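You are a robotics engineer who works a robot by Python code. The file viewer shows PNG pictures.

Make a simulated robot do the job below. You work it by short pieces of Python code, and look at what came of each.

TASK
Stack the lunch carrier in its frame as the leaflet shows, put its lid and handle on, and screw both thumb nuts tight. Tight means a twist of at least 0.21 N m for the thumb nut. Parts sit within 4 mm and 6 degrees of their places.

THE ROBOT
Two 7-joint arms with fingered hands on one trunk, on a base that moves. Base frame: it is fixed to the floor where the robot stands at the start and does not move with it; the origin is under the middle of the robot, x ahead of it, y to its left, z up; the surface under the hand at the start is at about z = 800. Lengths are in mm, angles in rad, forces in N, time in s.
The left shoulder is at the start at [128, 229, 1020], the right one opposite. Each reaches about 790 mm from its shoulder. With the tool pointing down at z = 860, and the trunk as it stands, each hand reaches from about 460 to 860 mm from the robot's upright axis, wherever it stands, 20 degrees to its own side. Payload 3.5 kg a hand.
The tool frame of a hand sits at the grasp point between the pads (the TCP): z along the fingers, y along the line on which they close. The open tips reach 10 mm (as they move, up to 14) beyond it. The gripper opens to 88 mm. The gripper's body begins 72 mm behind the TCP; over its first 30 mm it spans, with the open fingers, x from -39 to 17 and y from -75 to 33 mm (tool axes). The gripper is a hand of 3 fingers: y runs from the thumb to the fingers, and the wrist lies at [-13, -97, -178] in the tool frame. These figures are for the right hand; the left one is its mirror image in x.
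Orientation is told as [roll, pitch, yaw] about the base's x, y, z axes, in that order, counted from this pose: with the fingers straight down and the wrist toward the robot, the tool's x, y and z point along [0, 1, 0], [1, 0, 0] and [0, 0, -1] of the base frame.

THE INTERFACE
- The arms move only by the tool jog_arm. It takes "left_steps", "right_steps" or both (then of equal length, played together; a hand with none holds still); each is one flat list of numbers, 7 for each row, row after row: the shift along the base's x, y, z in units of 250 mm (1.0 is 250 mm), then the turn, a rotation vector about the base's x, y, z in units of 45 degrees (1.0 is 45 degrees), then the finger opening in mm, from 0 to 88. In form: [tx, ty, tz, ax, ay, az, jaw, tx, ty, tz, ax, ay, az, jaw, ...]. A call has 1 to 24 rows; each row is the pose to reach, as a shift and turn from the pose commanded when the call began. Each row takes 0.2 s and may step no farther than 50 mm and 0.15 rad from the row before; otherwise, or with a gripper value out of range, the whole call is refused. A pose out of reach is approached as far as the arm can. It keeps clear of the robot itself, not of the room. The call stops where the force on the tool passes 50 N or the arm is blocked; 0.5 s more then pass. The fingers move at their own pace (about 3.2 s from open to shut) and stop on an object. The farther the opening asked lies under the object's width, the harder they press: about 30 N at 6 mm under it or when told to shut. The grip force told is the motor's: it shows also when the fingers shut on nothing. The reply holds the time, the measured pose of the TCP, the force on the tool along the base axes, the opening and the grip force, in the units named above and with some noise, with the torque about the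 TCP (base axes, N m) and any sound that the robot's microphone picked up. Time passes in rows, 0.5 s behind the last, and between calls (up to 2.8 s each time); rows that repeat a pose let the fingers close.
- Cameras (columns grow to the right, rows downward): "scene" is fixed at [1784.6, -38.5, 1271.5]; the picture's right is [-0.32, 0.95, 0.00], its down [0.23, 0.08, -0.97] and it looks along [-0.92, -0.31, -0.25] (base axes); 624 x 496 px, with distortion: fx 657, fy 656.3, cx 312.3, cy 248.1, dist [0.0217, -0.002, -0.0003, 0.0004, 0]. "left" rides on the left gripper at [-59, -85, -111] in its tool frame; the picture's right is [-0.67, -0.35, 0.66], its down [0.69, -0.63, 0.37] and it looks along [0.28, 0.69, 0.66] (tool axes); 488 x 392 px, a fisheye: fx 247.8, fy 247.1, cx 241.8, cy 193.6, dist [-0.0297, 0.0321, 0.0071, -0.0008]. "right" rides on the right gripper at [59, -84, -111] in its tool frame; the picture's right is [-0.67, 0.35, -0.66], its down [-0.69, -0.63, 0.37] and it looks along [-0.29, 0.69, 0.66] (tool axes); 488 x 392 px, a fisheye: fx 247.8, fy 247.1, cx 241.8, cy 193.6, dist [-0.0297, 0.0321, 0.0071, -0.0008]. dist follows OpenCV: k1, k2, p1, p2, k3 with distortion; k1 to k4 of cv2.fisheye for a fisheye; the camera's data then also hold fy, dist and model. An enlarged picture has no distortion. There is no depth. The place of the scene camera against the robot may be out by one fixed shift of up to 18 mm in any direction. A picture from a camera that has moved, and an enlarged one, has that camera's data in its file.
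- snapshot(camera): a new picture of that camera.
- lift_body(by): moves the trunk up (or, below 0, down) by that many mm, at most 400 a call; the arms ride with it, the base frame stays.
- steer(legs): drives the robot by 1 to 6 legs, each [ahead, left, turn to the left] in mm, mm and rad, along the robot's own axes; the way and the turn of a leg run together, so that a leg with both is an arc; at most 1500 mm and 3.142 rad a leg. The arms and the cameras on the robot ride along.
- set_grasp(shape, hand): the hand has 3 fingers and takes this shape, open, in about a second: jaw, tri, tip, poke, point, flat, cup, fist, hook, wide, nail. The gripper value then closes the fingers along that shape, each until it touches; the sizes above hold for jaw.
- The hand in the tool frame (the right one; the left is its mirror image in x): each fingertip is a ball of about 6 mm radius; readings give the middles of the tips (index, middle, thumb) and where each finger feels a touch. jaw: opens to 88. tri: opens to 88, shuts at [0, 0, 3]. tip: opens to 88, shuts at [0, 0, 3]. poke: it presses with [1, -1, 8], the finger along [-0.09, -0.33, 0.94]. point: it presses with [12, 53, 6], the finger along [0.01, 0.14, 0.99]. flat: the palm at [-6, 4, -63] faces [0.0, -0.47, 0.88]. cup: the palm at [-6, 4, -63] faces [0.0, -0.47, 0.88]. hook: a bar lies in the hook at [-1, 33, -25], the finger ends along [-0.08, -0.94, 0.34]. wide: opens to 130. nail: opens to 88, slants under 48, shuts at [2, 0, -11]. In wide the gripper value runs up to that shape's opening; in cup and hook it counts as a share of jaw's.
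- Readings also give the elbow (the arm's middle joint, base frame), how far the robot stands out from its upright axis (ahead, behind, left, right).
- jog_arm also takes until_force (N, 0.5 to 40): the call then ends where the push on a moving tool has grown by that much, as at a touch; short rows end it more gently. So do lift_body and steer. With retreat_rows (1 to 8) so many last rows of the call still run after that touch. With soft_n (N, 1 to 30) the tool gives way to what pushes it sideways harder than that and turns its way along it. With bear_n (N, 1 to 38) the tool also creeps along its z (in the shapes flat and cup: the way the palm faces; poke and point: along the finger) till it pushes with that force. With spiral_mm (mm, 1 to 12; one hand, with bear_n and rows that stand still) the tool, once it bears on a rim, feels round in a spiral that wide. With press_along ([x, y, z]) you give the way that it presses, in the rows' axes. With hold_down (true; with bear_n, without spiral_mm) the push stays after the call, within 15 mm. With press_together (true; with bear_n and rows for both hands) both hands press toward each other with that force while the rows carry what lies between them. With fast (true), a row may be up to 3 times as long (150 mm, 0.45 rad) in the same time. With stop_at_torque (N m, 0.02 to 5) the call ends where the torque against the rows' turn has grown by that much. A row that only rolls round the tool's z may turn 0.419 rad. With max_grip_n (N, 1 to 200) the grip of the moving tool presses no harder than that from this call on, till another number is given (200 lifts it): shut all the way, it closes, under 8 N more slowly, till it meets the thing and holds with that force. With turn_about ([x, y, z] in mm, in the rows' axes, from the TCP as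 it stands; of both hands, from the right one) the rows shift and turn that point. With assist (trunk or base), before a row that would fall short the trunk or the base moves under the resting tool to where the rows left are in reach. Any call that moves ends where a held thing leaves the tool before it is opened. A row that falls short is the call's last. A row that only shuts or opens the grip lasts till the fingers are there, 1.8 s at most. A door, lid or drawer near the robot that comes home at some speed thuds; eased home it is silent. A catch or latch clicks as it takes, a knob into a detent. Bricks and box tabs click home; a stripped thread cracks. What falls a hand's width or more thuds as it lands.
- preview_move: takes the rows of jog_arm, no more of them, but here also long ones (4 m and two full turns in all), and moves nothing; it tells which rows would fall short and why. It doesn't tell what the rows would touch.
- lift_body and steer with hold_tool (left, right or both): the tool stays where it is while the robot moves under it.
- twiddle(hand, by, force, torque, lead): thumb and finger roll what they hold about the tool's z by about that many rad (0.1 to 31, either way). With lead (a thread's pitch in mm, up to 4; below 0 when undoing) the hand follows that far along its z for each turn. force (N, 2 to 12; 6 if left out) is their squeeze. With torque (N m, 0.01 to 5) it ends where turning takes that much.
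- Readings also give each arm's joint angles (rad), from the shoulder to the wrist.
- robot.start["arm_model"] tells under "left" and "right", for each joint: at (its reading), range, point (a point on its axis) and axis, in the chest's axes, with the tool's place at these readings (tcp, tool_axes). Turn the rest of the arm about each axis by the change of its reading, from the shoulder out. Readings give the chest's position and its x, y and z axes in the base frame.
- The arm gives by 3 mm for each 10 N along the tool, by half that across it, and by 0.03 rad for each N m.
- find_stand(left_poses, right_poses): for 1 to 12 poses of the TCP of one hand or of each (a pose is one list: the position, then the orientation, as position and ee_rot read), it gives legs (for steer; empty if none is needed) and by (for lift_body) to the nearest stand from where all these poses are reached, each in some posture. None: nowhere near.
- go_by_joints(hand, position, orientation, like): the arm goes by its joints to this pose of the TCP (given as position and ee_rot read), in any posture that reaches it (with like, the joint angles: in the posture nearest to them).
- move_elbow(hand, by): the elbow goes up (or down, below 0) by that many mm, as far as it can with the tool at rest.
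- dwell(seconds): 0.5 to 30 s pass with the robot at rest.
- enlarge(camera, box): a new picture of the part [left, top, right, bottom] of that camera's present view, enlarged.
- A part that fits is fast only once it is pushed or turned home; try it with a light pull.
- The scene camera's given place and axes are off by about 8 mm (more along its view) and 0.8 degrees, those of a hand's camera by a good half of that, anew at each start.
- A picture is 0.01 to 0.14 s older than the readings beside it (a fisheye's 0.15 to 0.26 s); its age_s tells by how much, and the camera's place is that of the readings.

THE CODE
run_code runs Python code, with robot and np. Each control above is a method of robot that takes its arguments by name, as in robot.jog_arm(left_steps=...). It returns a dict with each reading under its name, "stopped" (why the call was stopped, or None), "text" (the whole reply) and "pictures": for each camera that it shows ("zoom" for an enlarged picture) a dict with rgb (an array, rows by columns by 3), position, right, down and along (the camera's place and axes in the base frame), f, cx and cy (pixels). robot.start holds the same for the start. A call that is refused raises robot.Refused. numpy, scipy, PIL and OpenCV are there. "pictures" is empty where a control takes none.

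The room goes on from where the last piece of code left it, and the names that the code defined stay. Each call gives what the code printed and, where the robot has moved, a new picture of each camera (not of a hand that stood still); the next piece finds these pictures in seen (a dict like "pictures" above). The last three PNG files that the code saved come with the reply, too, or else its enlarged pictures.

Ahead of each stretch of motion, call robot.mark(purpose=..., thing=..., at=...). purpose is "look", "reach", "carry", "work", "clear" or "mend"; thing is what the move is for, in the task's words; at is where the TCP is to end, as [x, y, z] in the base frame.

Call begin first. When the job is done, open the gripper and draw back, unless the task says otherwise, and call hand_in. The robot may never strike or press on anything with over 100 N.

Request:
begin()

```text
The code runs in /workdir/runs/start0.
time_s: 0.0
left_position: [464.9, -51.3, 1154.9]
left_ee_rot: [0.001, 0.001, -0.001]
left_ft_force: [0.0, 0.0, -0.3]
left_ft_torque: [0.0, -0.01, 0.01]
left_finger_gap: 87.9
left_grasp_force: 0.0
left_shape: jaw
left_fingertips: [[-5.3, 49.0, 2.5], [9.0, 49.8, 3.0], [0.1, -49.7, 1.0]]
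left_joint angles: [2.836, 0.709, -1.504, 1.47, 2.51, -1.97, 1.998]
left_elbow: [304.8, 239.7, 1267.6]
right_position: [303.0, -472.0, 1023.7]
right_ee_rot: [-0.001, 0.001, 0.0]
right_ft_force: [0.7, 0.2, 0.4]
right_ft_torque: [-0.03, -0.01, -0.04]
right_finger_gap: 87.7
right_grasp_force: 0.0
right_shape: jaw
right_fingertips: [[4.9, 49.3, 1.8], [-8.9, 49.9, 3.1], [-0.1, -50.3, 1.7]]
right_joint angles: [-1.115, 1.182, 1.981, 2.131, 2.506, -1.649, 0.628]
right_elbow: [-47.6, -496.6, 1068.9]
trunk travel left (down, up): [-92.0, 363.0]
robot x, y, heading: [-2.2, 1.8, -0.003]
stands out: [529.0, 243.0, 299.0, 567.0]
chest position: [73.9, -1.4, 998.4]
chest axes: [[0.9403, 0.0006, -0.3403], [0.0, 1.0, 0.0017], [0.3403, -0.0016, 0.9403]]
at 0 s; pictures: scene, right, left
```

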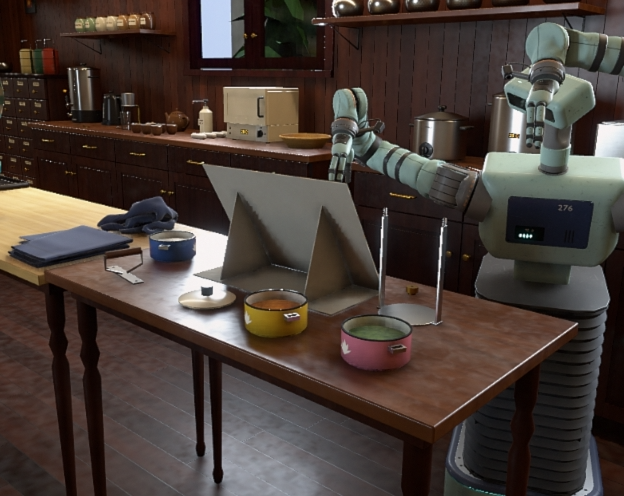

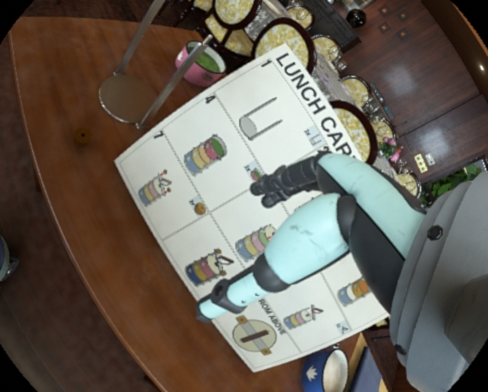

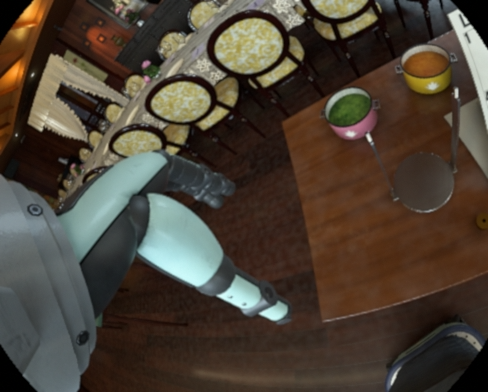

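```python
import numpy as np, cv2, os
from PIL import Image
print(robot.start.keys())
for k,v in robot.start['pictures'].items():
    print(k, {a:(b if a!='rgb' else b.shape) for a,b in v.items()})
print(robot.start['arm_model'])
print(dir(robot))
r1=robot.enlarge(camera='scene', box=[320,190,480,380])
r2=robot.enlarge(camera='scene', box=[80,210,250,330])
r3=robot.enlarge(camera='right', box=[100,30,400,380])
print(r1['text']); print({a:(b if a!='rgb' else b.shape) for a,b in r3['pictures']['zoom'].items()})
print(os.listdir('.'))
```

```text
dict_keys(['stopped', 'text', 'time_s', 'left_position', 'left_ee_rot', 'left_ft_force', 'left_ft_torque', 'left_finger_gap', 'left_grasp_force', 'left_shape', 'left_fingertips', 'left_joint angles', 'left_elbow', 'right_position', 'right_ee_rot', 'right_ft_force', 'right_ft_torque', 'right_finger_gap', 'right_grasp_force', 'right_shape', 'right_fingertips', 'right_joint angles', 'right_elbow', 'trunk travel left (down, up)', 'robot x, y, heading', 'stands out', 'chest position', 'chest axes', 'pictures', 'arm_model'])
scene {'position': array([1784.6,  -38.5, 1271.5]), 'right': array([-0.3224,  0.9466,  0.    ]), 'down': array([ 0.234 ,  0.0797, -0.969 ]), 'along': array([-0.9172, -0.3124, -0.2472]), 'f': 657.0, 'cx': 312.3, 'cy': 248.1, 'fy': 656.3, 'dist': array([ 0.0217, -0.002 , -0.0003,  0.0004,  0.    ]), 'model': 'radial', 'age_s': 0.055, 'rgb': (496, 624, 3)}
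right {'position': array([ 219.2, -413.5, 1134. ]), 'right': array([ 0.3486, -0.6698,  0.6556]), 'down': array([-0.629 , -0.6858, -0.3662]), 'along': array([ 0.6949, -0.2847, -0.6603]), 'f': 247.8, 'cx': 241.8, 'cy': 193.6, 'fy': 247.1, 'dist': array([-0.0297,  0.0321,  0.0071, -0.0008]), 'model': 'fisheye', 'age_s': 0.22, 'rgb': (392, 488, 3)}
left {'position': array([ 380.5, -109. , 1266.8]), 'right': array([-0.3497, -0.6694, -0.6555]), 'down': array([-0.6293,  0.6862, -0.365 ]), 'along': array([ 0.6941,  0.2848, -0.6611]), 'f': 247.8, 'cx': 241.8, 'cy': 193.6, 'fy': 247.1, 'dist': array([-0.0297,  0.0321,  0.0071, -0.0008]), 'model': 'fisheye', 'age_s': 0.228, 'rgb': (392, 488, 3)}
{'left': {'at': [2.83668, 0.70825, -1.50535, 1.46974, 2.50943, -1.96978, 1.99753], 'range': [[-1.15192, 2.96706], [-0.40143, 2.56563], [-2.56563, 2.56563], [0.03491, 2.51327], [-2.86234, 2.86234], [-2.86234, 2.86234], [-3.00197, 3.00197]], 'point': [[36.9, 174.7, 0.2], [42.8, 230.7, 37.3], [67.5, 241.7, 123.5], [126.6, 238.7, 327.8], [141.8, 156.0, 373.8], [157.9, -33.6, 414.0], [204.1, -33.7, 384.1]], 'axis': [[0.0003, -0.9558, -0.294], [-0.9548, -0.0877, 0.2842], [-0.2728, -0.122, -0.9543], [0.9605, 0.0228, -0.2775], [-0.0828, 0.9749, -0.2067], [-0.8484, 0.3584, -0.3895], [-0.8387, 0.0021, 0.5446]], 'slides': [False, False, False, False, False, False, False], 'tcp': [309.8, -46.7, 280.1], 'tool_axes': [[0.001, 1.0, -0.0023], [0.9397, -0.0001, 0.3421], [0.3421, -0.0025, -0.9397]]}, 'right': {'at': [-1.11439, 1.18176, 1.98095, 2.1314, 2.50612, -1.64969, 0.62902], 'range': [[-1.15192, 2.96706], [-0.40143, 2.56563], [-2.56563, 2.56563], [0.03491, 2.51327], [-2.86234, 2.86234], [-2.86234, 2.86234], [-3.00197, 3.00197]], 'point': [[36.7, -171.3, 0.7], [18.8, -235.4, 11.4], [-32.8, -309.4, 7.8],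 [-140.0, -492.6, 22.9], [-83.8, -506.0, 99.5], [50.5, -480.2, 237.6], [96.6, -480.3, 207.6]], 'axis': [[-0.0014, -0.9549, 0.2971], [-0.443, 0.2669, 0.8559], [-0.5711, -0.8199, -0.0399], [-0.6819, 0.4468, 0.5792], [0.6908, 0.1328, 0.7108], [0.697, -0.6997, 0.157], [0.8382, -0.0022, -0.5454]], 'slides': [False, False, False, False, False, False, False], 'tcp': [202.2, -468.1, 103.5], 'tool_axes': [[0.0001, 1.0, -0.0039], [0.94, 0.0012, 0.3412], [0.3412, -0.0037, -0.94]]}}
['Refused', '__class__', '__delattr__', '__dict__', '__dir__', '__doc__', '__eq__', '__firstlineno__', '__format__', '__ge__', '__getattr__', '__getattribute__', '__getstate__', '__gt__', '__hash__', '__init__', '__init_subclass__', '__le__', '__lt__', '__module__', '__ne__', '__new__', '__reduce__', '__reduce_ex__', '__repr__', '__setattr__', '__sizeof__', '__static_attributes__', '__str__', '__subclasshook__', '__weakref__', '_answer', '_n', 'start']
2.61 times; it has an f, cx and cy of its own
{'position': array([ 219.2, -413.5, 1134. ]), 'right': array([ 0.3486, -0.6698,  0.6556]), 'down': array([-0.629 , -0.6858, -0.3662]), 'along': array([ 0.6949, -0.2847, -0.6603]), 'f': 234.2, 'cx': 228.3, 'cy': 220.3, 'age_s': 0.22, 'rgb': (488, 488, 3)}
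['now.json', '.link', '.new', '.mark', '.shown', 'printed.txt', 'pics']
at 0 s; pictures: 002_zoom.png, 003_zoom.png, 004_zoom.png
```

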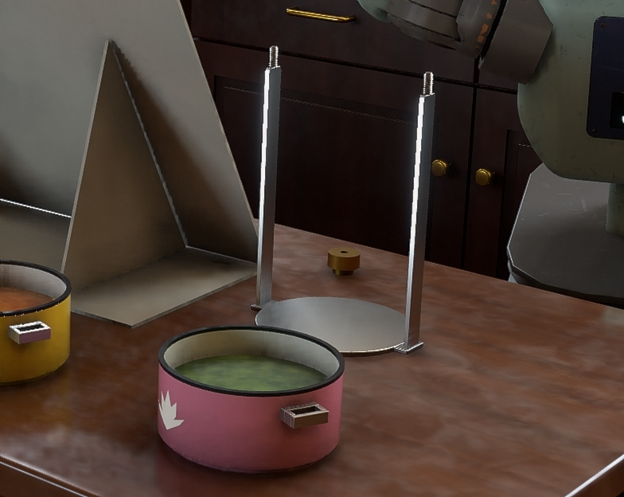

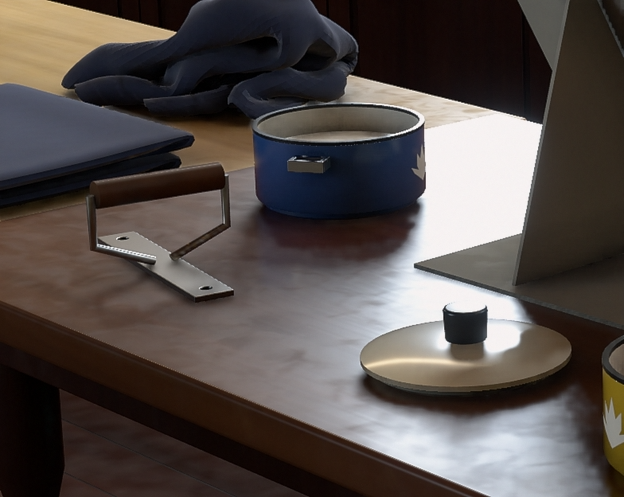

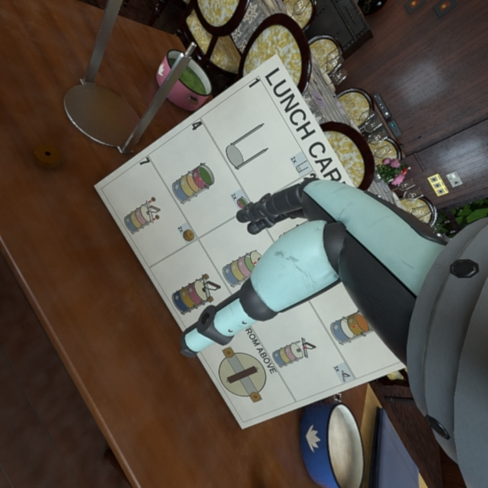

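```python
def Z(cam, box):
    return robot.enlarge(camera=cam, box=[int(b) for b in box])['pictures']['zoom']
def Zc(cam, c, w):
    return Z(cam,[c[0]-w/2,c[1]-w/2,c[0]+w/2,c[1]+w/2])
def save(img,name):
    Image.fromarray(np.asarray(img).astype(np.uint8)).save(name)
def rot(img,a,s=1):
    im=Image.fromarray(img.astype(np.uint8))
    if s!=1: im=im.resize((int(im.width*s),int(im.height*s)),Image.LANCZOS)
    return np.array(im.rotate(a,Image.BICUBIC))
ps=[Zc('right',c,80) for c in [(268,122),(208,157),(160,188),(208,265),(258,335),(303,318)]]
print([p['rgb'].shape for p in ps])
save(np.hstack([rot(p['rgb'],62,1.4) for p in ps[:2]]),'a.png')
save(np.hstack([rot(p['rgb'],62,1.4) for p in ps[2:4]]),'b.png')
save(np.hstack([rot(p['rgb'],62,1.4) for p in ps[4:]]),'c.png')
```

```text
[(488, 488, 3), (488, 488, 3), (488, 488, 3), (488, 488, 3), (488, 488, 3), (488, 488, 3)]
at 0 s; pictures: a.png, b.png, c.png
```

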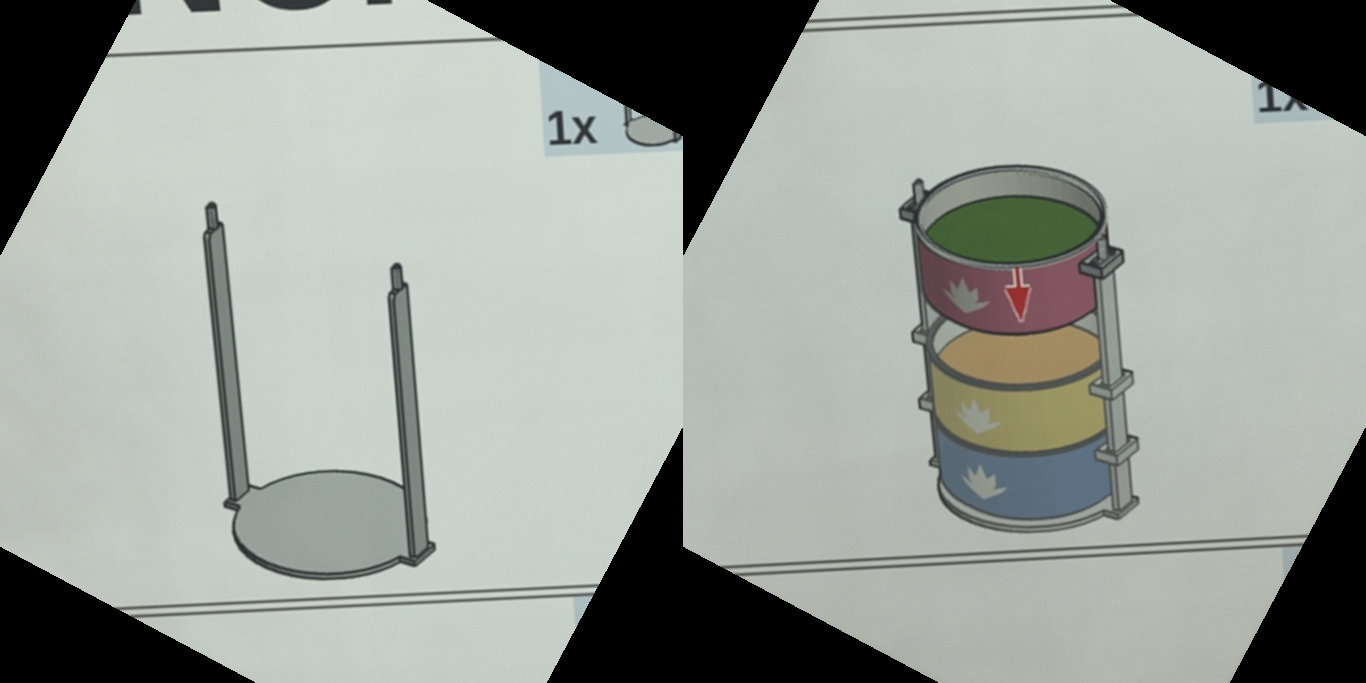

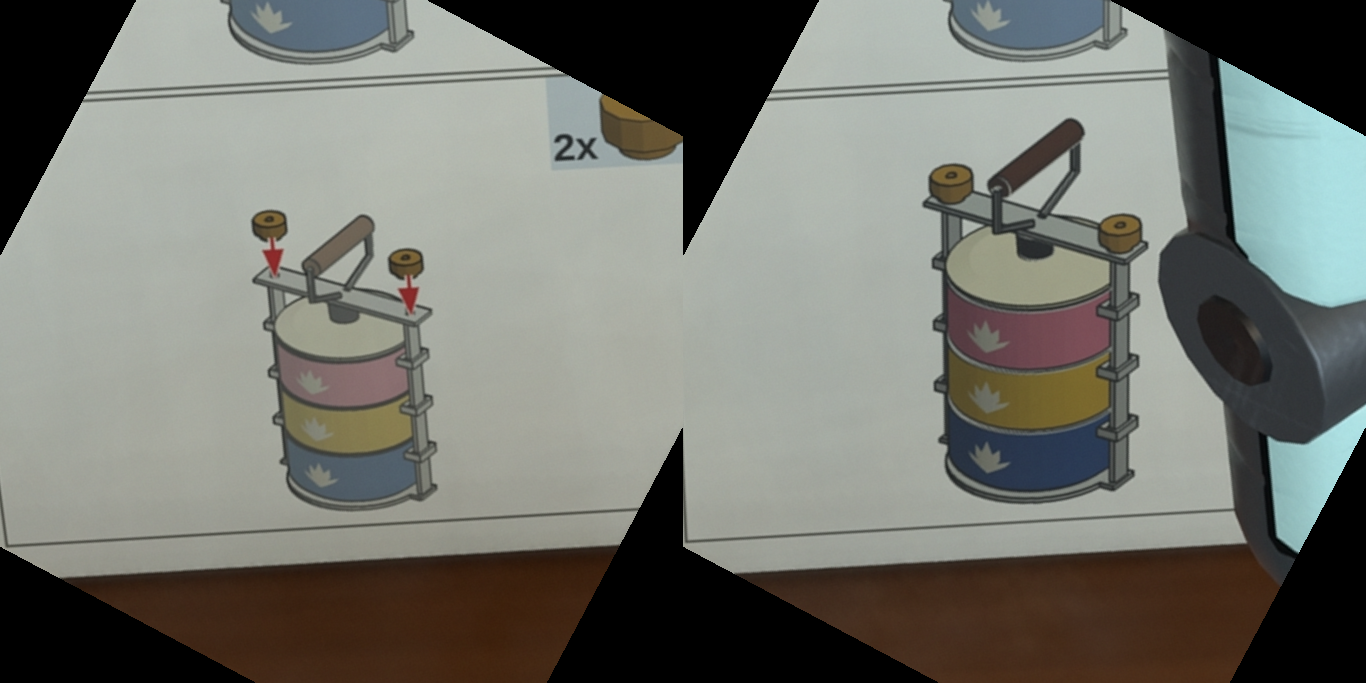

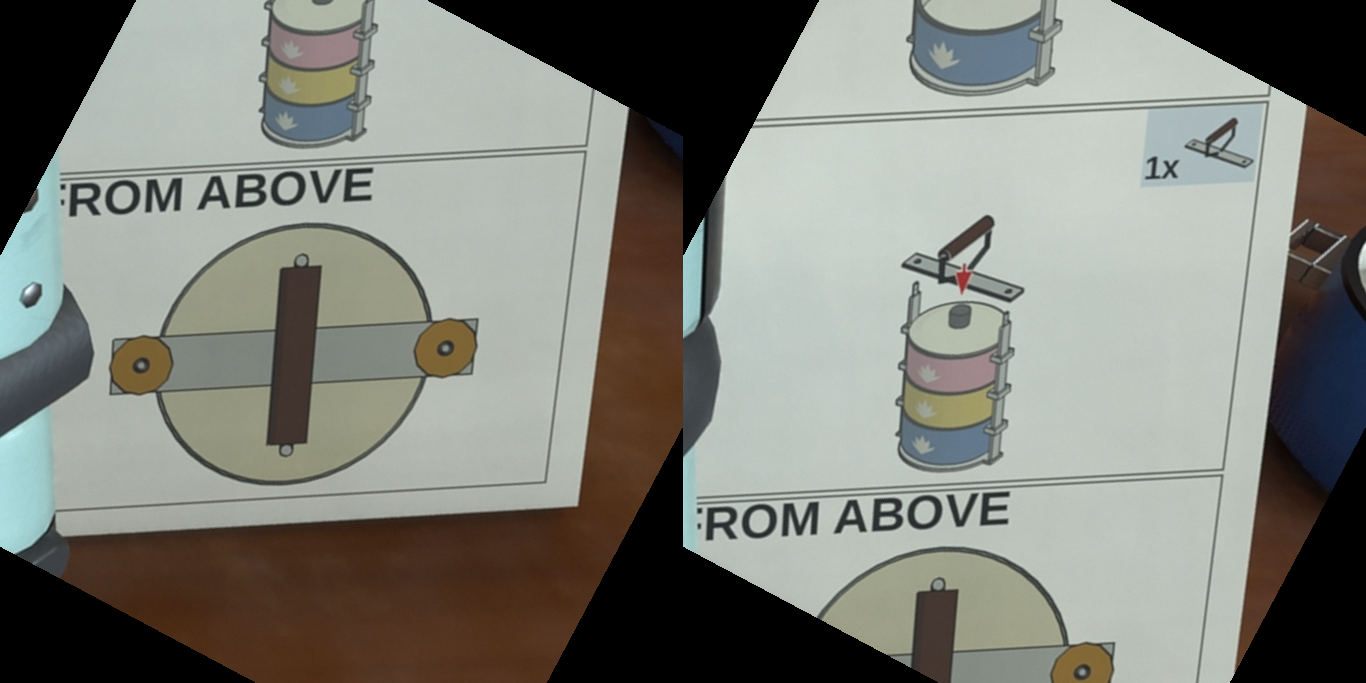

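```python
a=Z('left',[310,20,488,250]); b=Z('scene',[30,150,330,390]); c=Z('scene',[280,180,590,440])
save(a['rgb'],'a.png'); save(np.hstack([b['rgb'][:480],c['rgb'][:480]]),'b.png')
print(a['rgb'].shape,b['rgb'].shape,c['rgb'].shape)
d=Z('right',[0,0,240,240]); e=Z('right',[100,200,400,392])
print(d['rgb'].shape,e['rgb'].shape)
save(np.vstack([d['rgb'],e['rgb']]),'c.png')
```

```text
(488, 488, 3) (497, 624, 3) (497, 624, 3)
(488, 488, 3) (488, 488, 3)
at 0 s; pictures: a.png, b.png, c.png
```

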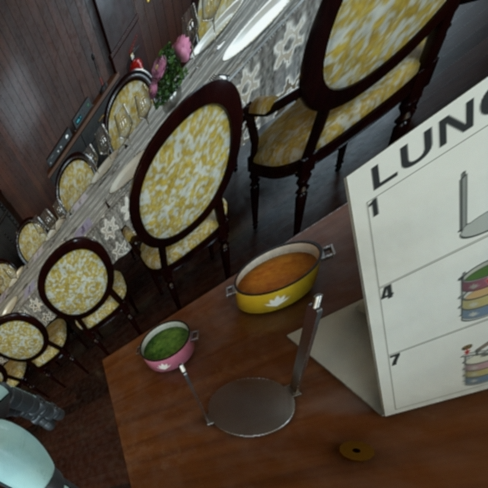

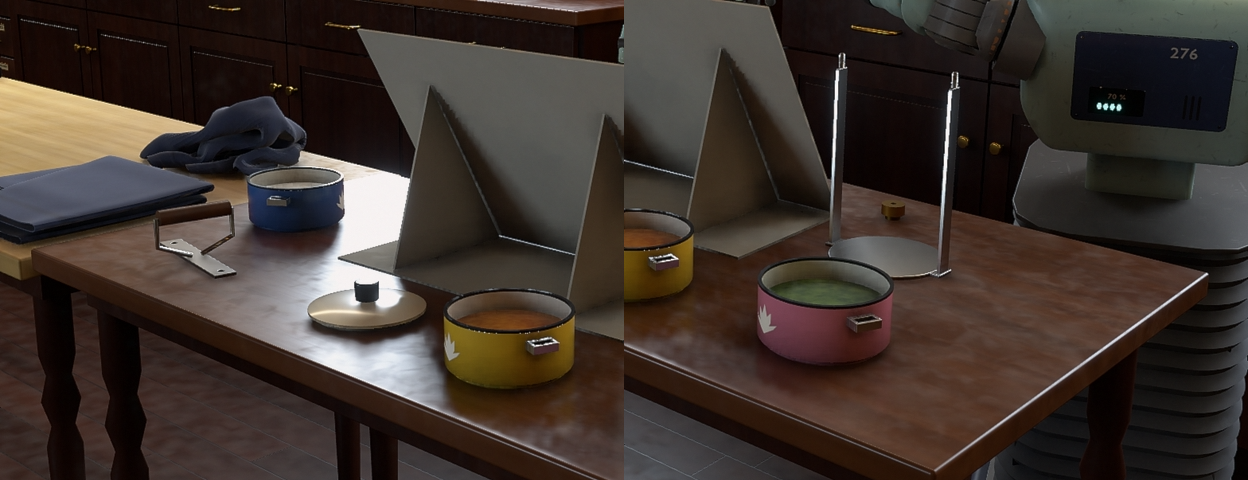

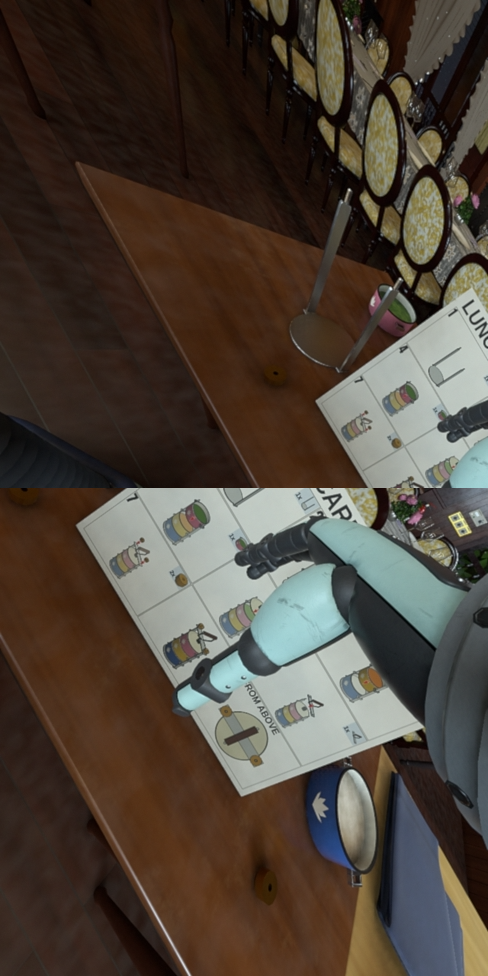

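```python
from scipy.spatial.transform import Rotation as Rot
from scipy.optimize import least_squares
np.set_printoptions(precision=3,suppress=True,linewidth=160)
def camR(p):
    R=np.array([p['right'],p['down'],p['along']],float).T
    u,s,vt=np.linalg.svd(R); return u@vt
def ray(p,uv):
    uv=np.array(uv,float).reshape(-1,1,2)
    K=np.array([[p['f'],0,p['cx']],[0,p.get('fy',p['f']),p['cy']],[0,0,1]])
    if p.get('model')=='fisheye':
        n=cv2.fisheye.undistortPoints(uv,K,np.array(p['dist'],float)).reshape(-1,2)
    elif p.get('model')=='radial':
        n=cv2.undistortPoints(uv,K,np.array(p['dist'],float)).reshape(-1,2)
    else:
        n=(uv.reshape(-1,2)-K[:2,2])/[K[0,0],K[1,1]]
    d=np.c_[n,np.ones(len(n))]@camR(p).T
    d/=np.linalg.norm(d,axis=1)[:,None]
    return d if len(d)>1 else d[0]
def proj(p,X):
    X=np.array(X,float).reshape(-1,3)
    c=(X-p['position'])@camR(p)
    fx,fy=p['f'],p.get('fy',p['f'])
    if p.get('model')=='fisheye':
        r=np.hypot(c[:,0],c[:,1]); th=np.arctan2(r,c[:,2]); k=p['dist']
        td=th*(1+k[0]*th**2+k[1]*th**4+k[2]*th**6+k[3]*th**8)
        n=c[:,:2]/np.maximum(r,1e-9)[:,None]*td[:,None]
    else:
        n=c[:,:2]/c[:,2:]
        if p.get('model')=='radial':
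            k=p['dist']; r2=(n**2).sum(1); x,y=n.T
            g=1+k[0]*r2+k[1]*r2**2+k[4]*r2**3
            n=np.c_[x*g+2*k[2]*x*y+k[3]*(r2+2*x*x), y*g+k[2]*(r2+2*y*y)+2*k[3]*x*y]
    return n*[fx,fy]+[p['cx'],p['cy']]
def onz(p,uv,z):
    d=ray(p,uv); o=np.array(p['position'])
    if d.ndim==1: return o+d*(z-o[2])/d[2]
    return o+d*((z-o[2])/d[:,2])[:,None]
def tri(obs):
    A=np.zeros((3,3));b=np.zeros(3);L=[]
    for p,uv in obs:
        d=ray(p,uv);M=np.eye(3)-np.outer(d,d);A+=M;b+=M@p['position'];L.append((M,p['position']))
    X=np.linalg.solve(A,b)
    return X,[round(float(np.linalg.norm(M@(X-o))),1) for M,o in L]
P0=robot.start['pictures']
S,Rr,Ll=P0['scene'],P0['right'],P0['left']
print('nut1',tri([(S,(411.5,288)),(Rr,(82,135)),(Ll,(485,220))]))
print('postA top',tri([(S,(385.5,209)),(Rr,(210,37)),(Ll,(456,89))]))
print('postB top',tri([(S,(444.5,219)),(Ll,(368,135))]))
print('corner',tri([(S,(577,324)),(Ll,(323,321)),(Rr,(12,18))]))
print('corner2',tri([(S,(434,427)),(Ll,(282,122))]))
for n,uv,z in [('pink',(376,329),850),('yellow',(276,301),850),('blue',(172,237),850),('lid',(207,298),805),('handle',(124,274),800),('corner3',(45,272),800),('leaf base',(194,275),800),('leafbase2',(331,315),800)]:
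    print(n,onz(S,uv,z))
print('nut2',onz(e,(266,886-488),810))
print('leaf TL',tri([(S,(347,184)),(Rr,(286,44))]), 'TR',tri([(S,(203,164)),(Rr,(392,312))]),'BL',onz(Rr,(115,160),800),'BR',onz(Rr,(252,372),800))
s_top=Z('scene',[365,195,469,278]); s_base=Z('scene',[360,270,464,353]); s_pink=Z('scene',[325,300,429,383]); s_yel=Z('scene',[225,270,329,353])
s_lid=Z('scene',[155,255,259,338]); s_han=Z('scene',[72,225,176,308]); s_blue=Z('scene',[120,205,224,288])
save(np.hstack([s_top['rgb'],s_base['rgb']]),'a.png'); save(np.hstack([s_pink['rgb'],s_yel['rgb']]),'b.png'); save(np.hstack([s_lid['rgb'],s_han['rgb']]),'c.png')
```

```text
nut1 (array([ 398.814, -277.219,  819.261]), [6.4, 8.1, 9.7])
postA top (array([ 509.405, -319.612, 1011.936]), [9.6, 9.5, 8.2])
postB top (array([ 557.359, -189.315, 1017.346]), [4.8, 4.8])
corner (array([459.6  ,  62.189, 798.524]), [6.3, 11.1, 14.0])
corner2 (array([ 954.854, -138.675,  806.931]), [5.1, 5.1])
pink [ 727.2  -280.95  850.  ]
yellow [ 643.626 -502.736  850.   ]
blue [ 228.193 -980.221  850.   ]
lid [ 551.933 -704.416  805.   ]
handle [ 436.98  -996.977  800.   ]
corner3 [  485.825 -1196.236   800.   ]
leaf base [ 388.33  -826.517  800.   ]
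leafbase2 [ 554.517 -416.494  800.   ]
nut2 [ 210.603 -808.865  810.   ]
leaf TL (array([ 513.511, -398.085, 1069.24 ]), [0.8, 0.8]) TR (array([ 389.882, -778.866, 1051.276]), [29.3, 29.3]) BL [ 421.165 -345.038  800.   ] BR [ 273.067 -738.917  800.   ]
at 0 s; pictures: a.png, b.png, c.png
```

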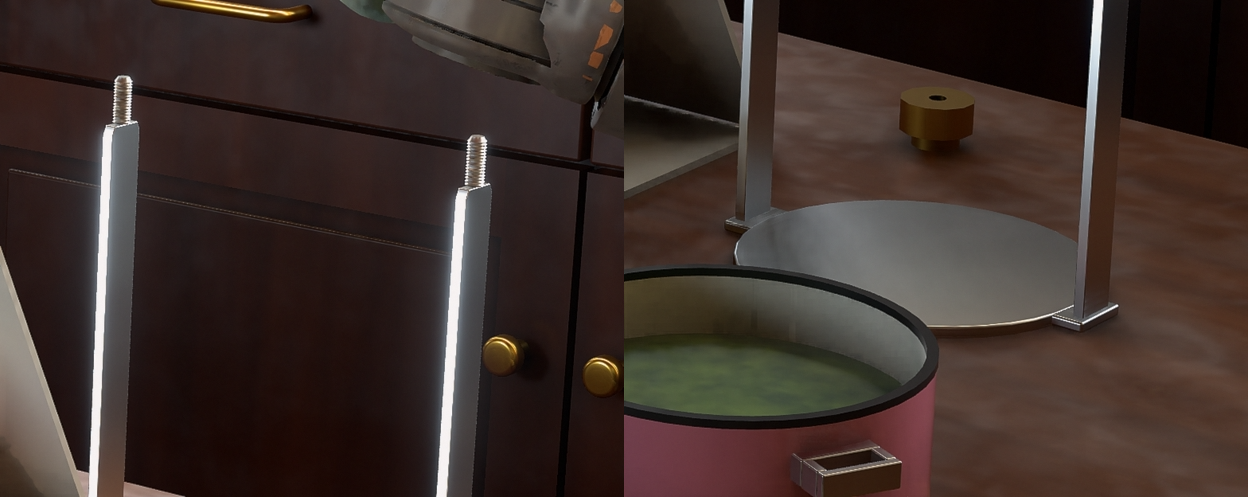

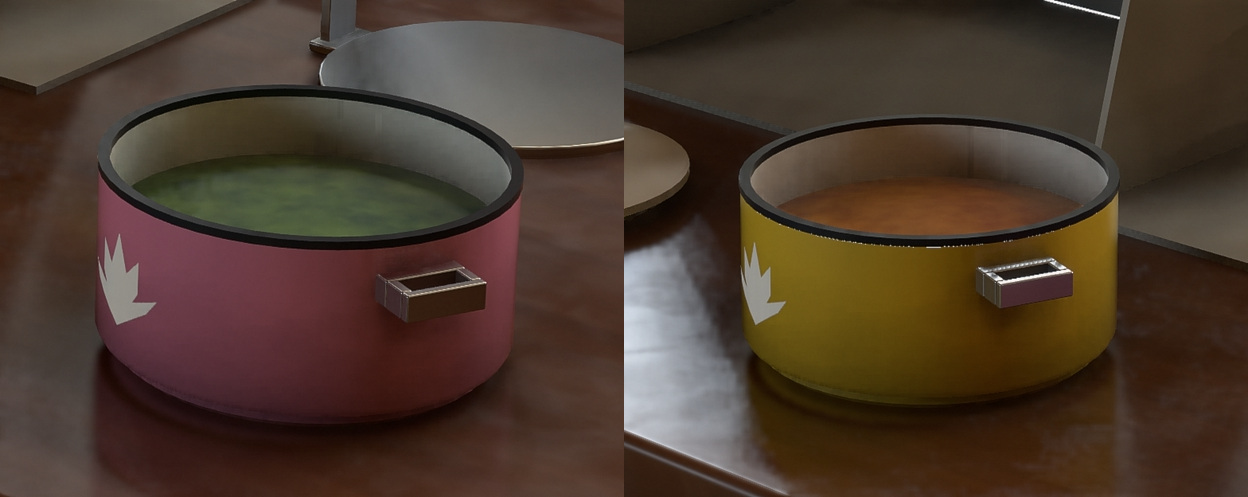

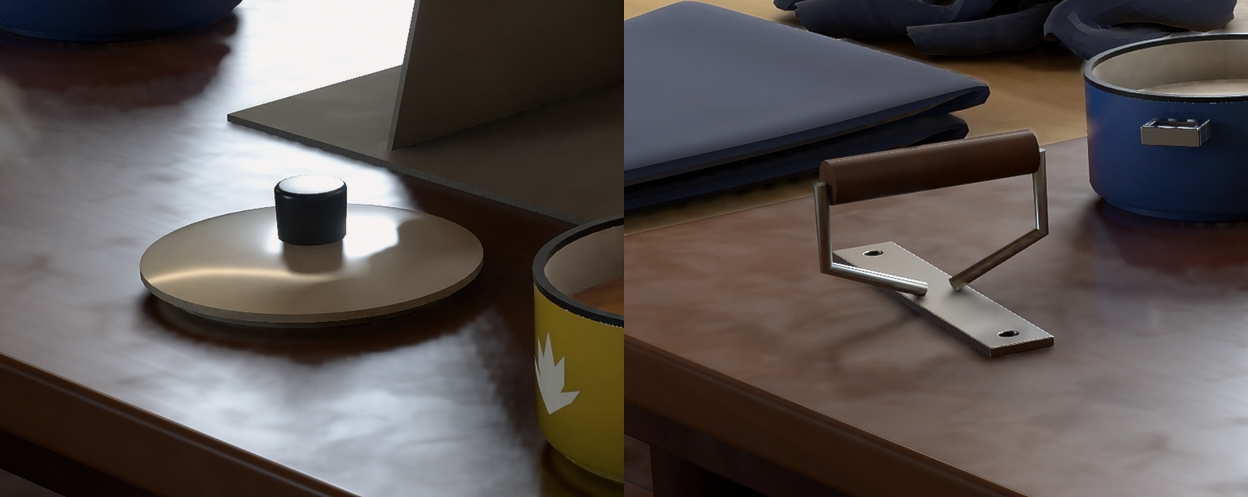

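```python
def grid(ps,n=3,s=1):
    ims=[(p['rgb'] if isinstance(p,dict) else p) for p in ps]
    h=max(i.shape[0] for i in ims); w=max(i.shape[1] for i in ims)
    rows=(len(ims)+n-1)//n
    out=np.zeros((rows*h,n*w,3),np.uint8)
    for k,i in enumerate(ims): out[(k//n)*h:(k//n)*h+i.shape[0],(k%n)*w:(k%n)*w+i.shape[1]]=i
    return out
def gam(im,g=0.7): return (255*(im/255.)**g).astype(np.uint8)
l_pink=Zc('left',(352,114),76); l_yel=Zc('left',(428,72),80); l_base=Zc('left',(423,182),80); l_nut=Zc('left',(465,215),44); l_c1=Zc('left',(323,321),60); l_c2=Zc('left',(282,122),60)
save(gam(grid([l_pink,l_yel,l_base,l_nut,l_c1,l_c2])),'a.png')
r_pink=Zc('right',(202,60),76); r_base=Zc('right',(130,100),80); r_nut=Zc('right',(98,148),70); r_c1=Zc('right',(25,25),48); r_blue=Zc('right',(325,360),62); r_tl=Zc('right',(286,44),60)
save(gam(grid([r_pink,r_base,r_nut,r_c1,r_blue,r_tl])),'b.png')
s_c1=Z('scene',[520,280,624,363]); s_c2=Z('scene',[382,385,486,468]); s_tl=Z('scene',[295,130,399,213]); s_lh=Z('scene',[490,85,594,168])
save(gam(grid([s_c1,s_c2,s_tl,s_lh],2)),'c.png')
for p in [l_pink,l_nut,r_c1,s_c1]: print({a:(b if a!='rgb' else b.shape) for a,b in p.items()})
```

```text
{'position': array([ 380.5, -109. , 1266.8]), 'right': array([-0.35 , -0.669, -0.655]), 'down': array([-0.629,  0.686, -0.365]), 'along': array([ 0.694,  0.285, -0.661]), 'f': 1080.1, 'cx': -328.5, 'cy': 663.5, 'age_s': 0.228, 'rgb': (488, 488, 3)}
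{'position': array([ 380.5, -109. , 1266.8]), 'right': array([-0.35 , -0.669, -0.655]), 'down': array([-0.629,  0.686, -0.365]), 'along': array([ 0.694,  0.285, -0.661]), 'f': 1058.1, 'cx': -1122.7, 'cy': 102.8, 'age_s': 0.228, 'rgb': (488, 488, 3)}
{'position': array([ 219.2, -413.5, 1134. ]), 'right': array([ 0.349, -0.67 ,  0.656]), 'down': array([-0.629, -0.686, -0.366]), 'along': array([ 0.695, -0.285, -0.66 ]), 'f': 383.9, 'cx': 823.1, 'cy': 823.1, 'age_s': 0.22, 'rgb': (488, 488, 3)}
{'position': array([1784.6,  -38.5, 1271.5]), 'right': array([-0.322,  0.947,  0.   ]), 'down': array([ 0.234,  0.08 , -0.969]), 'along': array([-0.917, -0.312, -0.247]), 'f': 3936.2, 'cx': -1237.3, 'cy': -190.6, 'age_s': 0.055, 'rgb': (497, 624, 3)}
at 0 s; pictures: a.png, b.png, c.png
```

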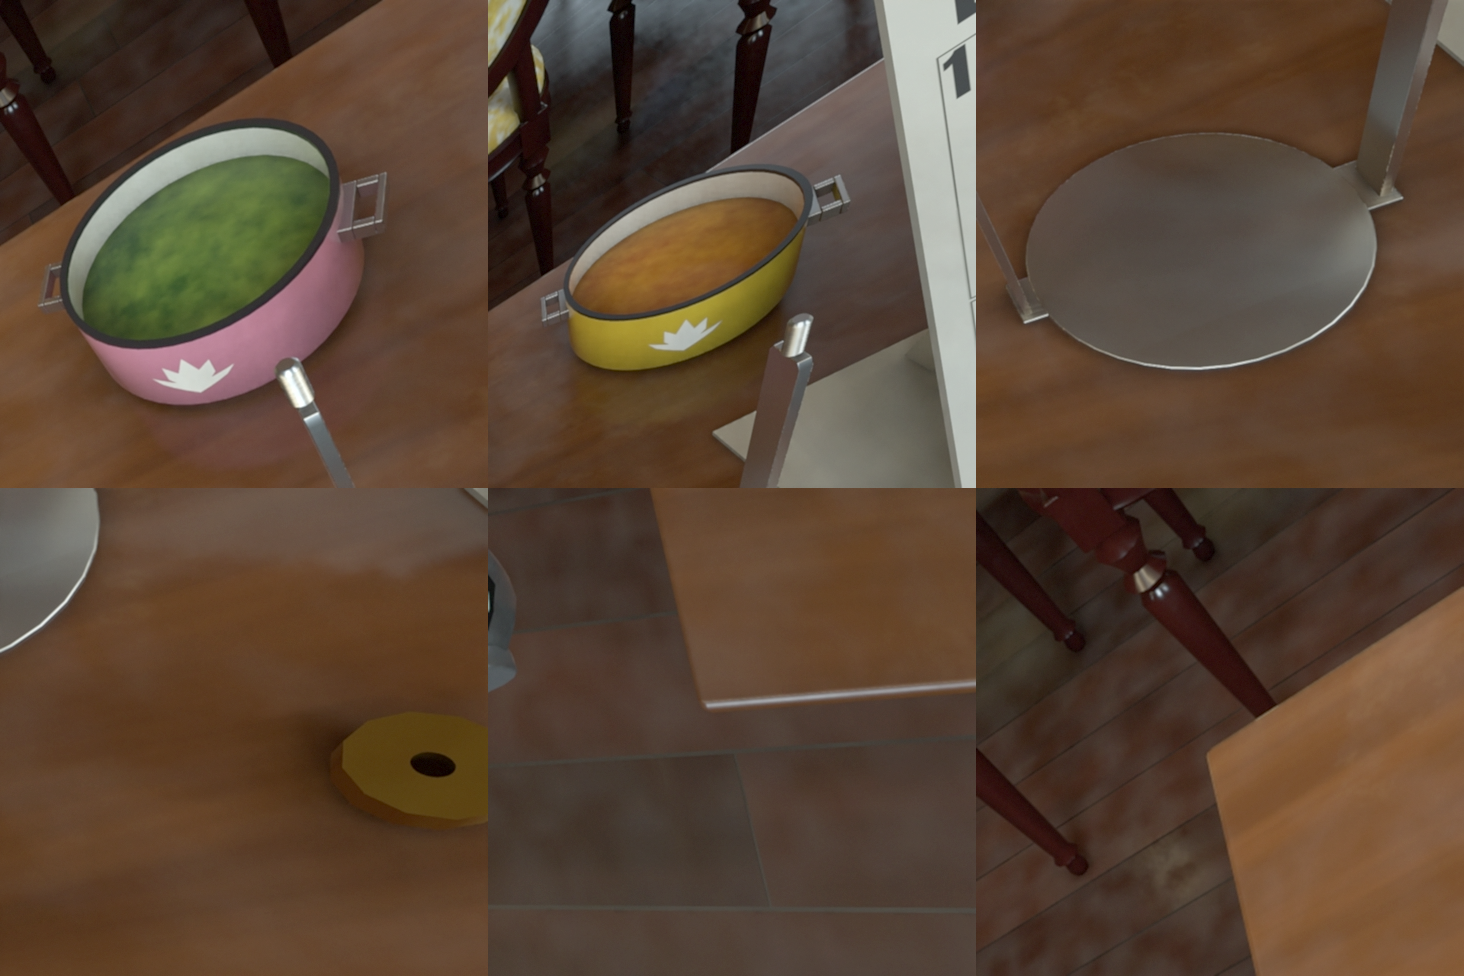

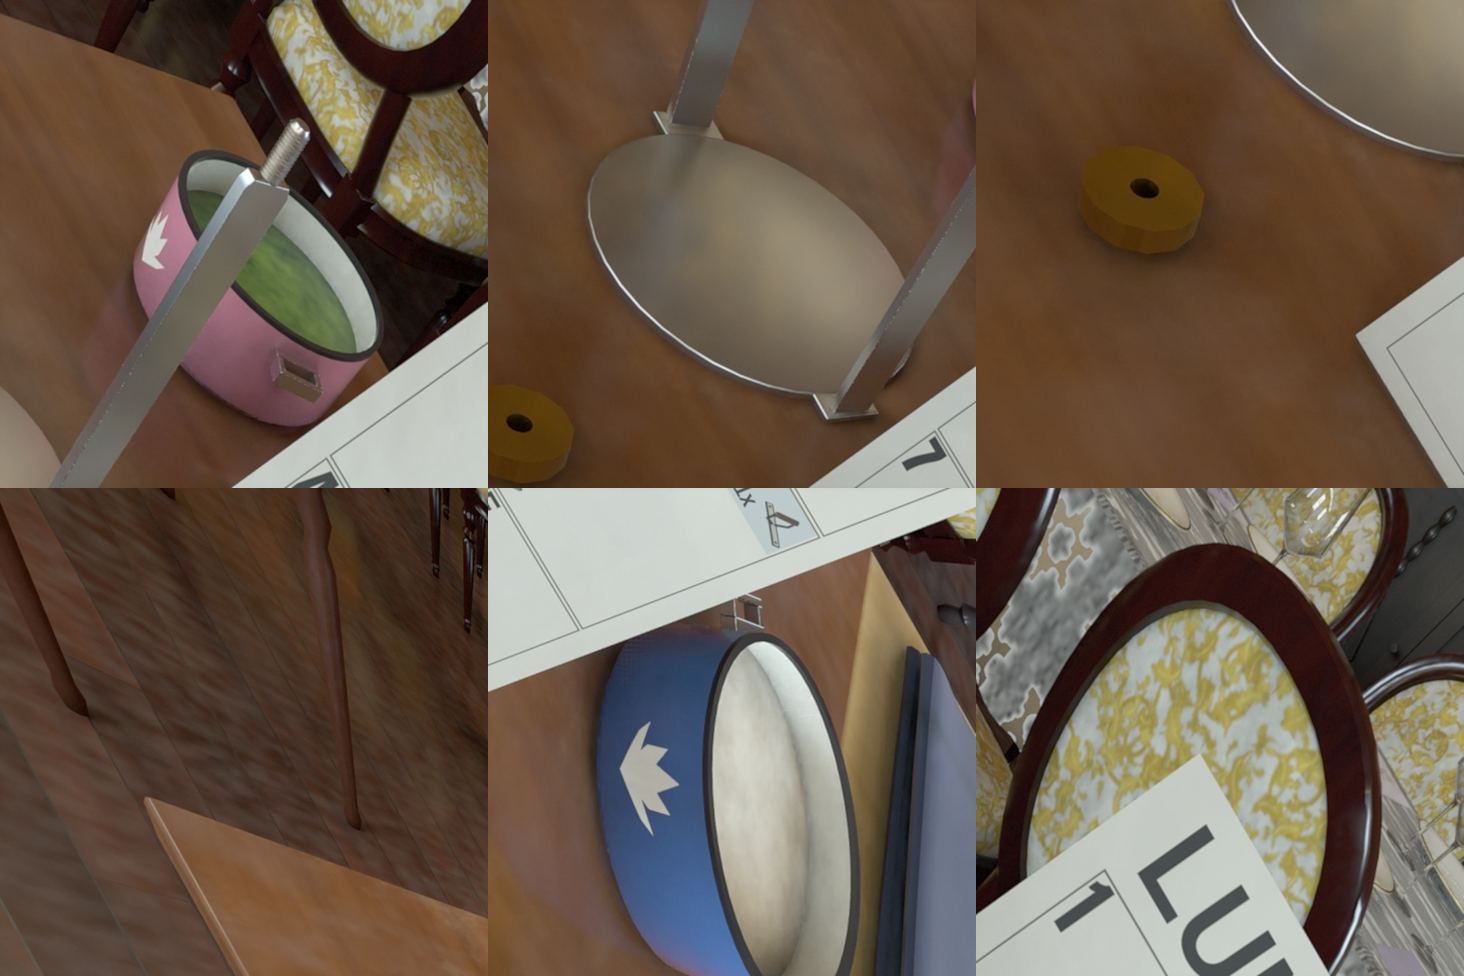

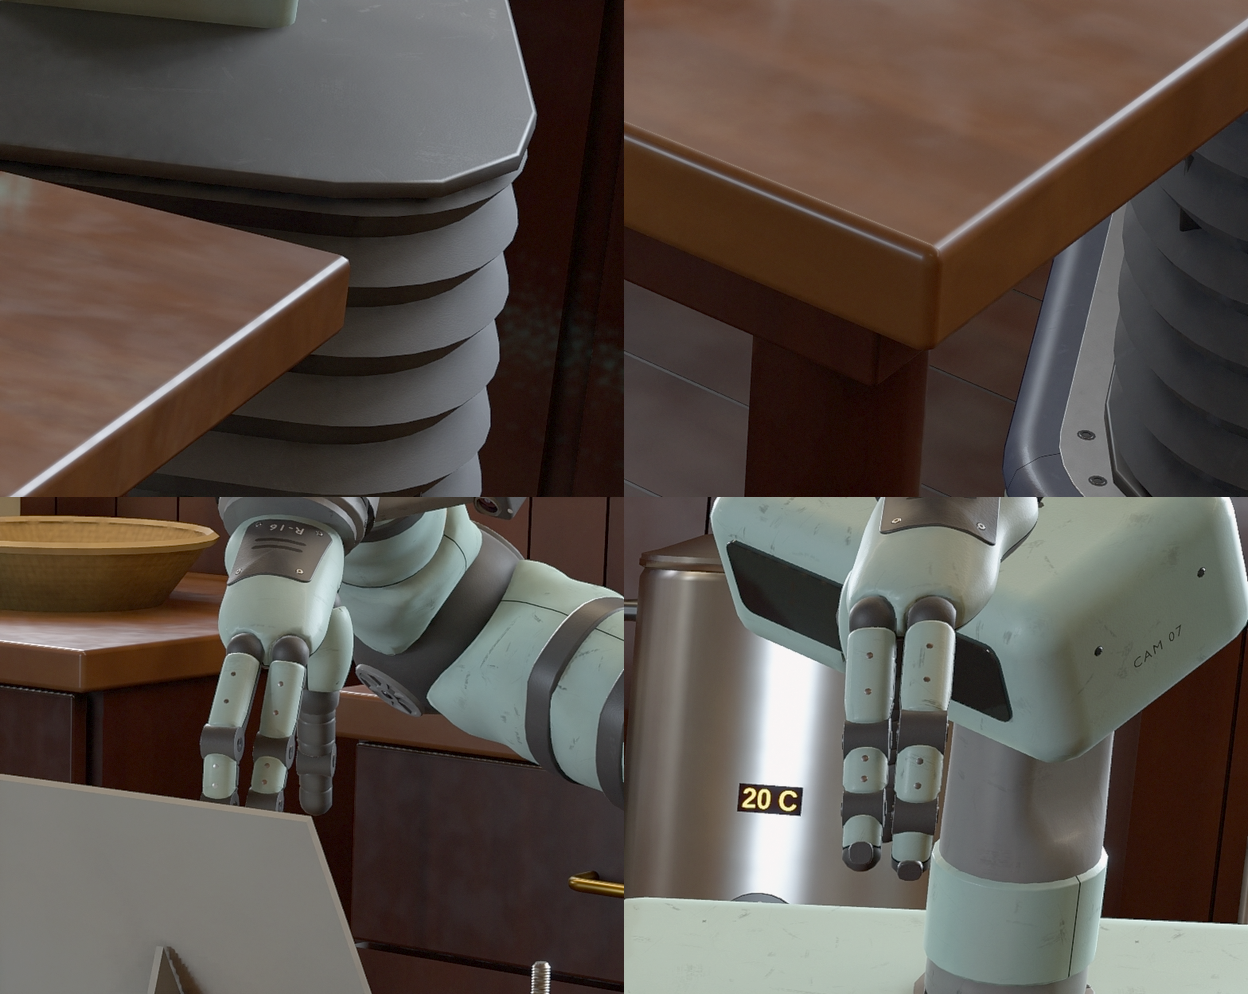

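```python
R0=np.array([[0,1,0],[1,0,0],[0,0,-1.]]).T
def toolR(rpy): return Rot.from_euler('xyz',rpy).as_matrix()@R0
def rpy_of(R): return Rot.from_matrix(R@R0.T).as_euler('xyz')
CORR={'scene':np.zeros(6),'left':np.zeros(6),'right':np.zeros(6)}
def cor(p,C=None):
    c=(C or CORR)[p['cam']]; R=camR(p); q=dict(p)
    q['position']=np.array(p['position'])+R@c[:3]
    R2=R@Rot.from_rotvec(np.radians(c[3:])).as_matrix()
    q['right'],q['down'],q['along']=R2.T
    return q
def Z(cam, box):
    p=robot.enlarge(camera=cam, box=[int(round(b)) for b in box])['pictures']['zoom']; p['cam']=cam; return p
for n,v in list(globals().items()):
    if isinstance(v,dict) and 'rgb' in v and 'position' in v:
        for cam in CORR:
            if np.allclose(v['position'],P0[cam]['position']): v['cam']=cam
l_wide=a; r_wide=d; r_wide2=e
OBS={
'A':[(s_top,(123,77)),(l_yel,(314,318)),(r_pink,(299,126))],
'B':[(s_top,(477,137)),(l_pink,(288,365)),(r_wide,(349.5,188.5))],
'nut1':[(s_base,(313,97)),(l_nut,(433,276)),(r_nut,(168.5,188))],
'c1':[(s_c1,(346,258)),(l_c1,(219,219)),(r_c1,(148,311))],
'c2':[(s_c2,(314,251)),(l_c2,(233,267)),(r_pink,(232,96))],
'TL':[(s_tl,(311,319)),(r_tl,(223,266)),(l_wide,(348,176))],
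'LB':[(s_pink,(36,88)),(l_yel,(225,432))],
'tabB1':[(s_base,(494,306)),(l_base,(48,322)),(r_base,(166,112))],
'tabB2':[(s_base,(458,322)),(l_base,(30,284))],
'tabA2':[(s_base,(101,219)),(r_base,(391,411))],
'tabA1':[(r_base,(341,420)),(l_base,(427,198))],
'BL':[(r_nut,(380,336)),(l_wide,(386,416))],
}
st=robot.start
def tipw(r,h,i): return np.array(r[h+'_position'])+toolR(r[h+'_ee_rot'])@np.array(r[h+'_fingertips'][i])
KNOWN=[(s_lh,(238,356),tipw(st,'left',0),2),(s_lh,(284,363),tipw(st,'left',1),2),(s_tl,(316,300),tipw(st,'right',2),2),
       (Rr,(205,311),tipw(st,'right',2),2),(Ll,(282,312),tipw(st,'left',2),2)]
def perp(p,uv,X):
    d=ray(p,uv); v=X-p['position']; return v-d*(v@d)
def bundle(extra=None,verbose=True):
    names=list(OBS); X0=[tri([(cor(p),uv) for p,uv in OBS[n]])[0] for n in names]
    cams=list(CORR)
    def unpack(x): return {c:x[6*i:6*i+6] for i,c in enumerate(cams)},{n:x[18+3*i:21+3*i] for i,n in enumerate(names)}
    def f(x):
        C,X=unpack(x); r=[]
        for n in names:
            for p,uv in OBS[n]: r+=list(perp(cor(p,C),uv,X[n])/(1.5 if n in('c1','c2','TL','BL') else 0.7))
        for p,uv,Xk,s in KNOWN: r+=list(perp(cor(p,C),uv,Xk)/s)
        r+=list(C['scene']/[10,10,14,.6,.6,.6])+list(C['left']/[3,3,4,.35,.35,.35])+list(C['right']/[3,3,4,.35,.35,.35])
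        if extra: r+=list(extra(C,X))
        return np.array(r)
    s=least_squares(f,np.concatenate([CORR[c] for c in cams]+X0),loss='soft_l1',f_scale=2)
    C,X=unpack(s.x); CORR.update(C)
    if verbose:
        print(C,s.cost)
        for n in names: print(n,X[n],[round(float(np.linalg.norm(perp(cor(p),uv,X[n]))),1) for p,uv in OBS[n]])
        print([np.round(perp(cor(p),uv,Xk),1) for p,uv,Xk,s in KNOWN])
    return X
def ex0(C,X):
    mB=(X['tabB1']+X['tabB2'])/2; mA=(X['tabA1']+X['tabA2'])/2
    return [(X['c1'][2]-X['c2'][2])/1.5,(X['A'][2]-X['B'][2])/.5,(mA[2]-mB[2])/.5,*(((mA+mB)-(X['A']+X['B']))[:2]/2/0.7)]
X=bundle(ex0)
print(np.linalg.norm(X['A']-X['B']), np.degrees(np.arctan2(*(X['B']-X['A'])[[1,0]]))-90, np.degrees(np.arctan2(*(X['c2']-X['c1'])[[1,0]])))
```

```text
{'scene': array([-5.334,  2.098, -7.719, -0.483,  0.147, -0.74 ]), 'left': array([ 1.02 , -2.585, -3.056,  0.063,  0.499, -0.456]), 'right': array([-0.766, -2.728, -6.67 ,  0.193, -0.502,  0.409])} 9.294752980760103
A [ 510.693 -319.694 1012.874] [0.1, 0.1, 0.4]
B [ 562.421 -193.636 1012.967] [0.3, 0.1, 0.5]
nut1 [ 399.297 -275.508  817.669] [0.2, 0.2, 0.1]
c1 [455.128  66.68  798.285] [0.3, 0.4, 0.2]
c2 [ 958.645 -140.35   798.504] [0.2, 0.2, 0.1]
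TL [ 555.476 -389.438 1064.954] [0.4, 0.4, 0.2]
LB [ 595.954 -403.823  802.028] [0.1, 0.1]
tabB1 [ 553.449 -185.973  802.487] [0.2, 0.2, 0.2]
tabB2 [ 574.596 -195.003  803.522] [0.3, 0.3]
tabA2 [ 520.233 -327.275  803.782] [0.1, 0.1]
tabA1 [ 498.99  -318.883  802.051] [0.5, 0.5]
BL [ 415.006 -337.125  805.29 ] [0.2, 0.2]
[array([-0.1, -0.6,  0.6]), array([-0.1,  0.1,  1.6]), array([ 0. ,  0.2, -0.5]), array([-0.6,  0.2, -0.3]), array([0.7, 0.2, 0.3])]
136.2587810057834 -22.310890192147312 -22.35094245654446
at 0 s; pictures: none, as the robot has not moved
```

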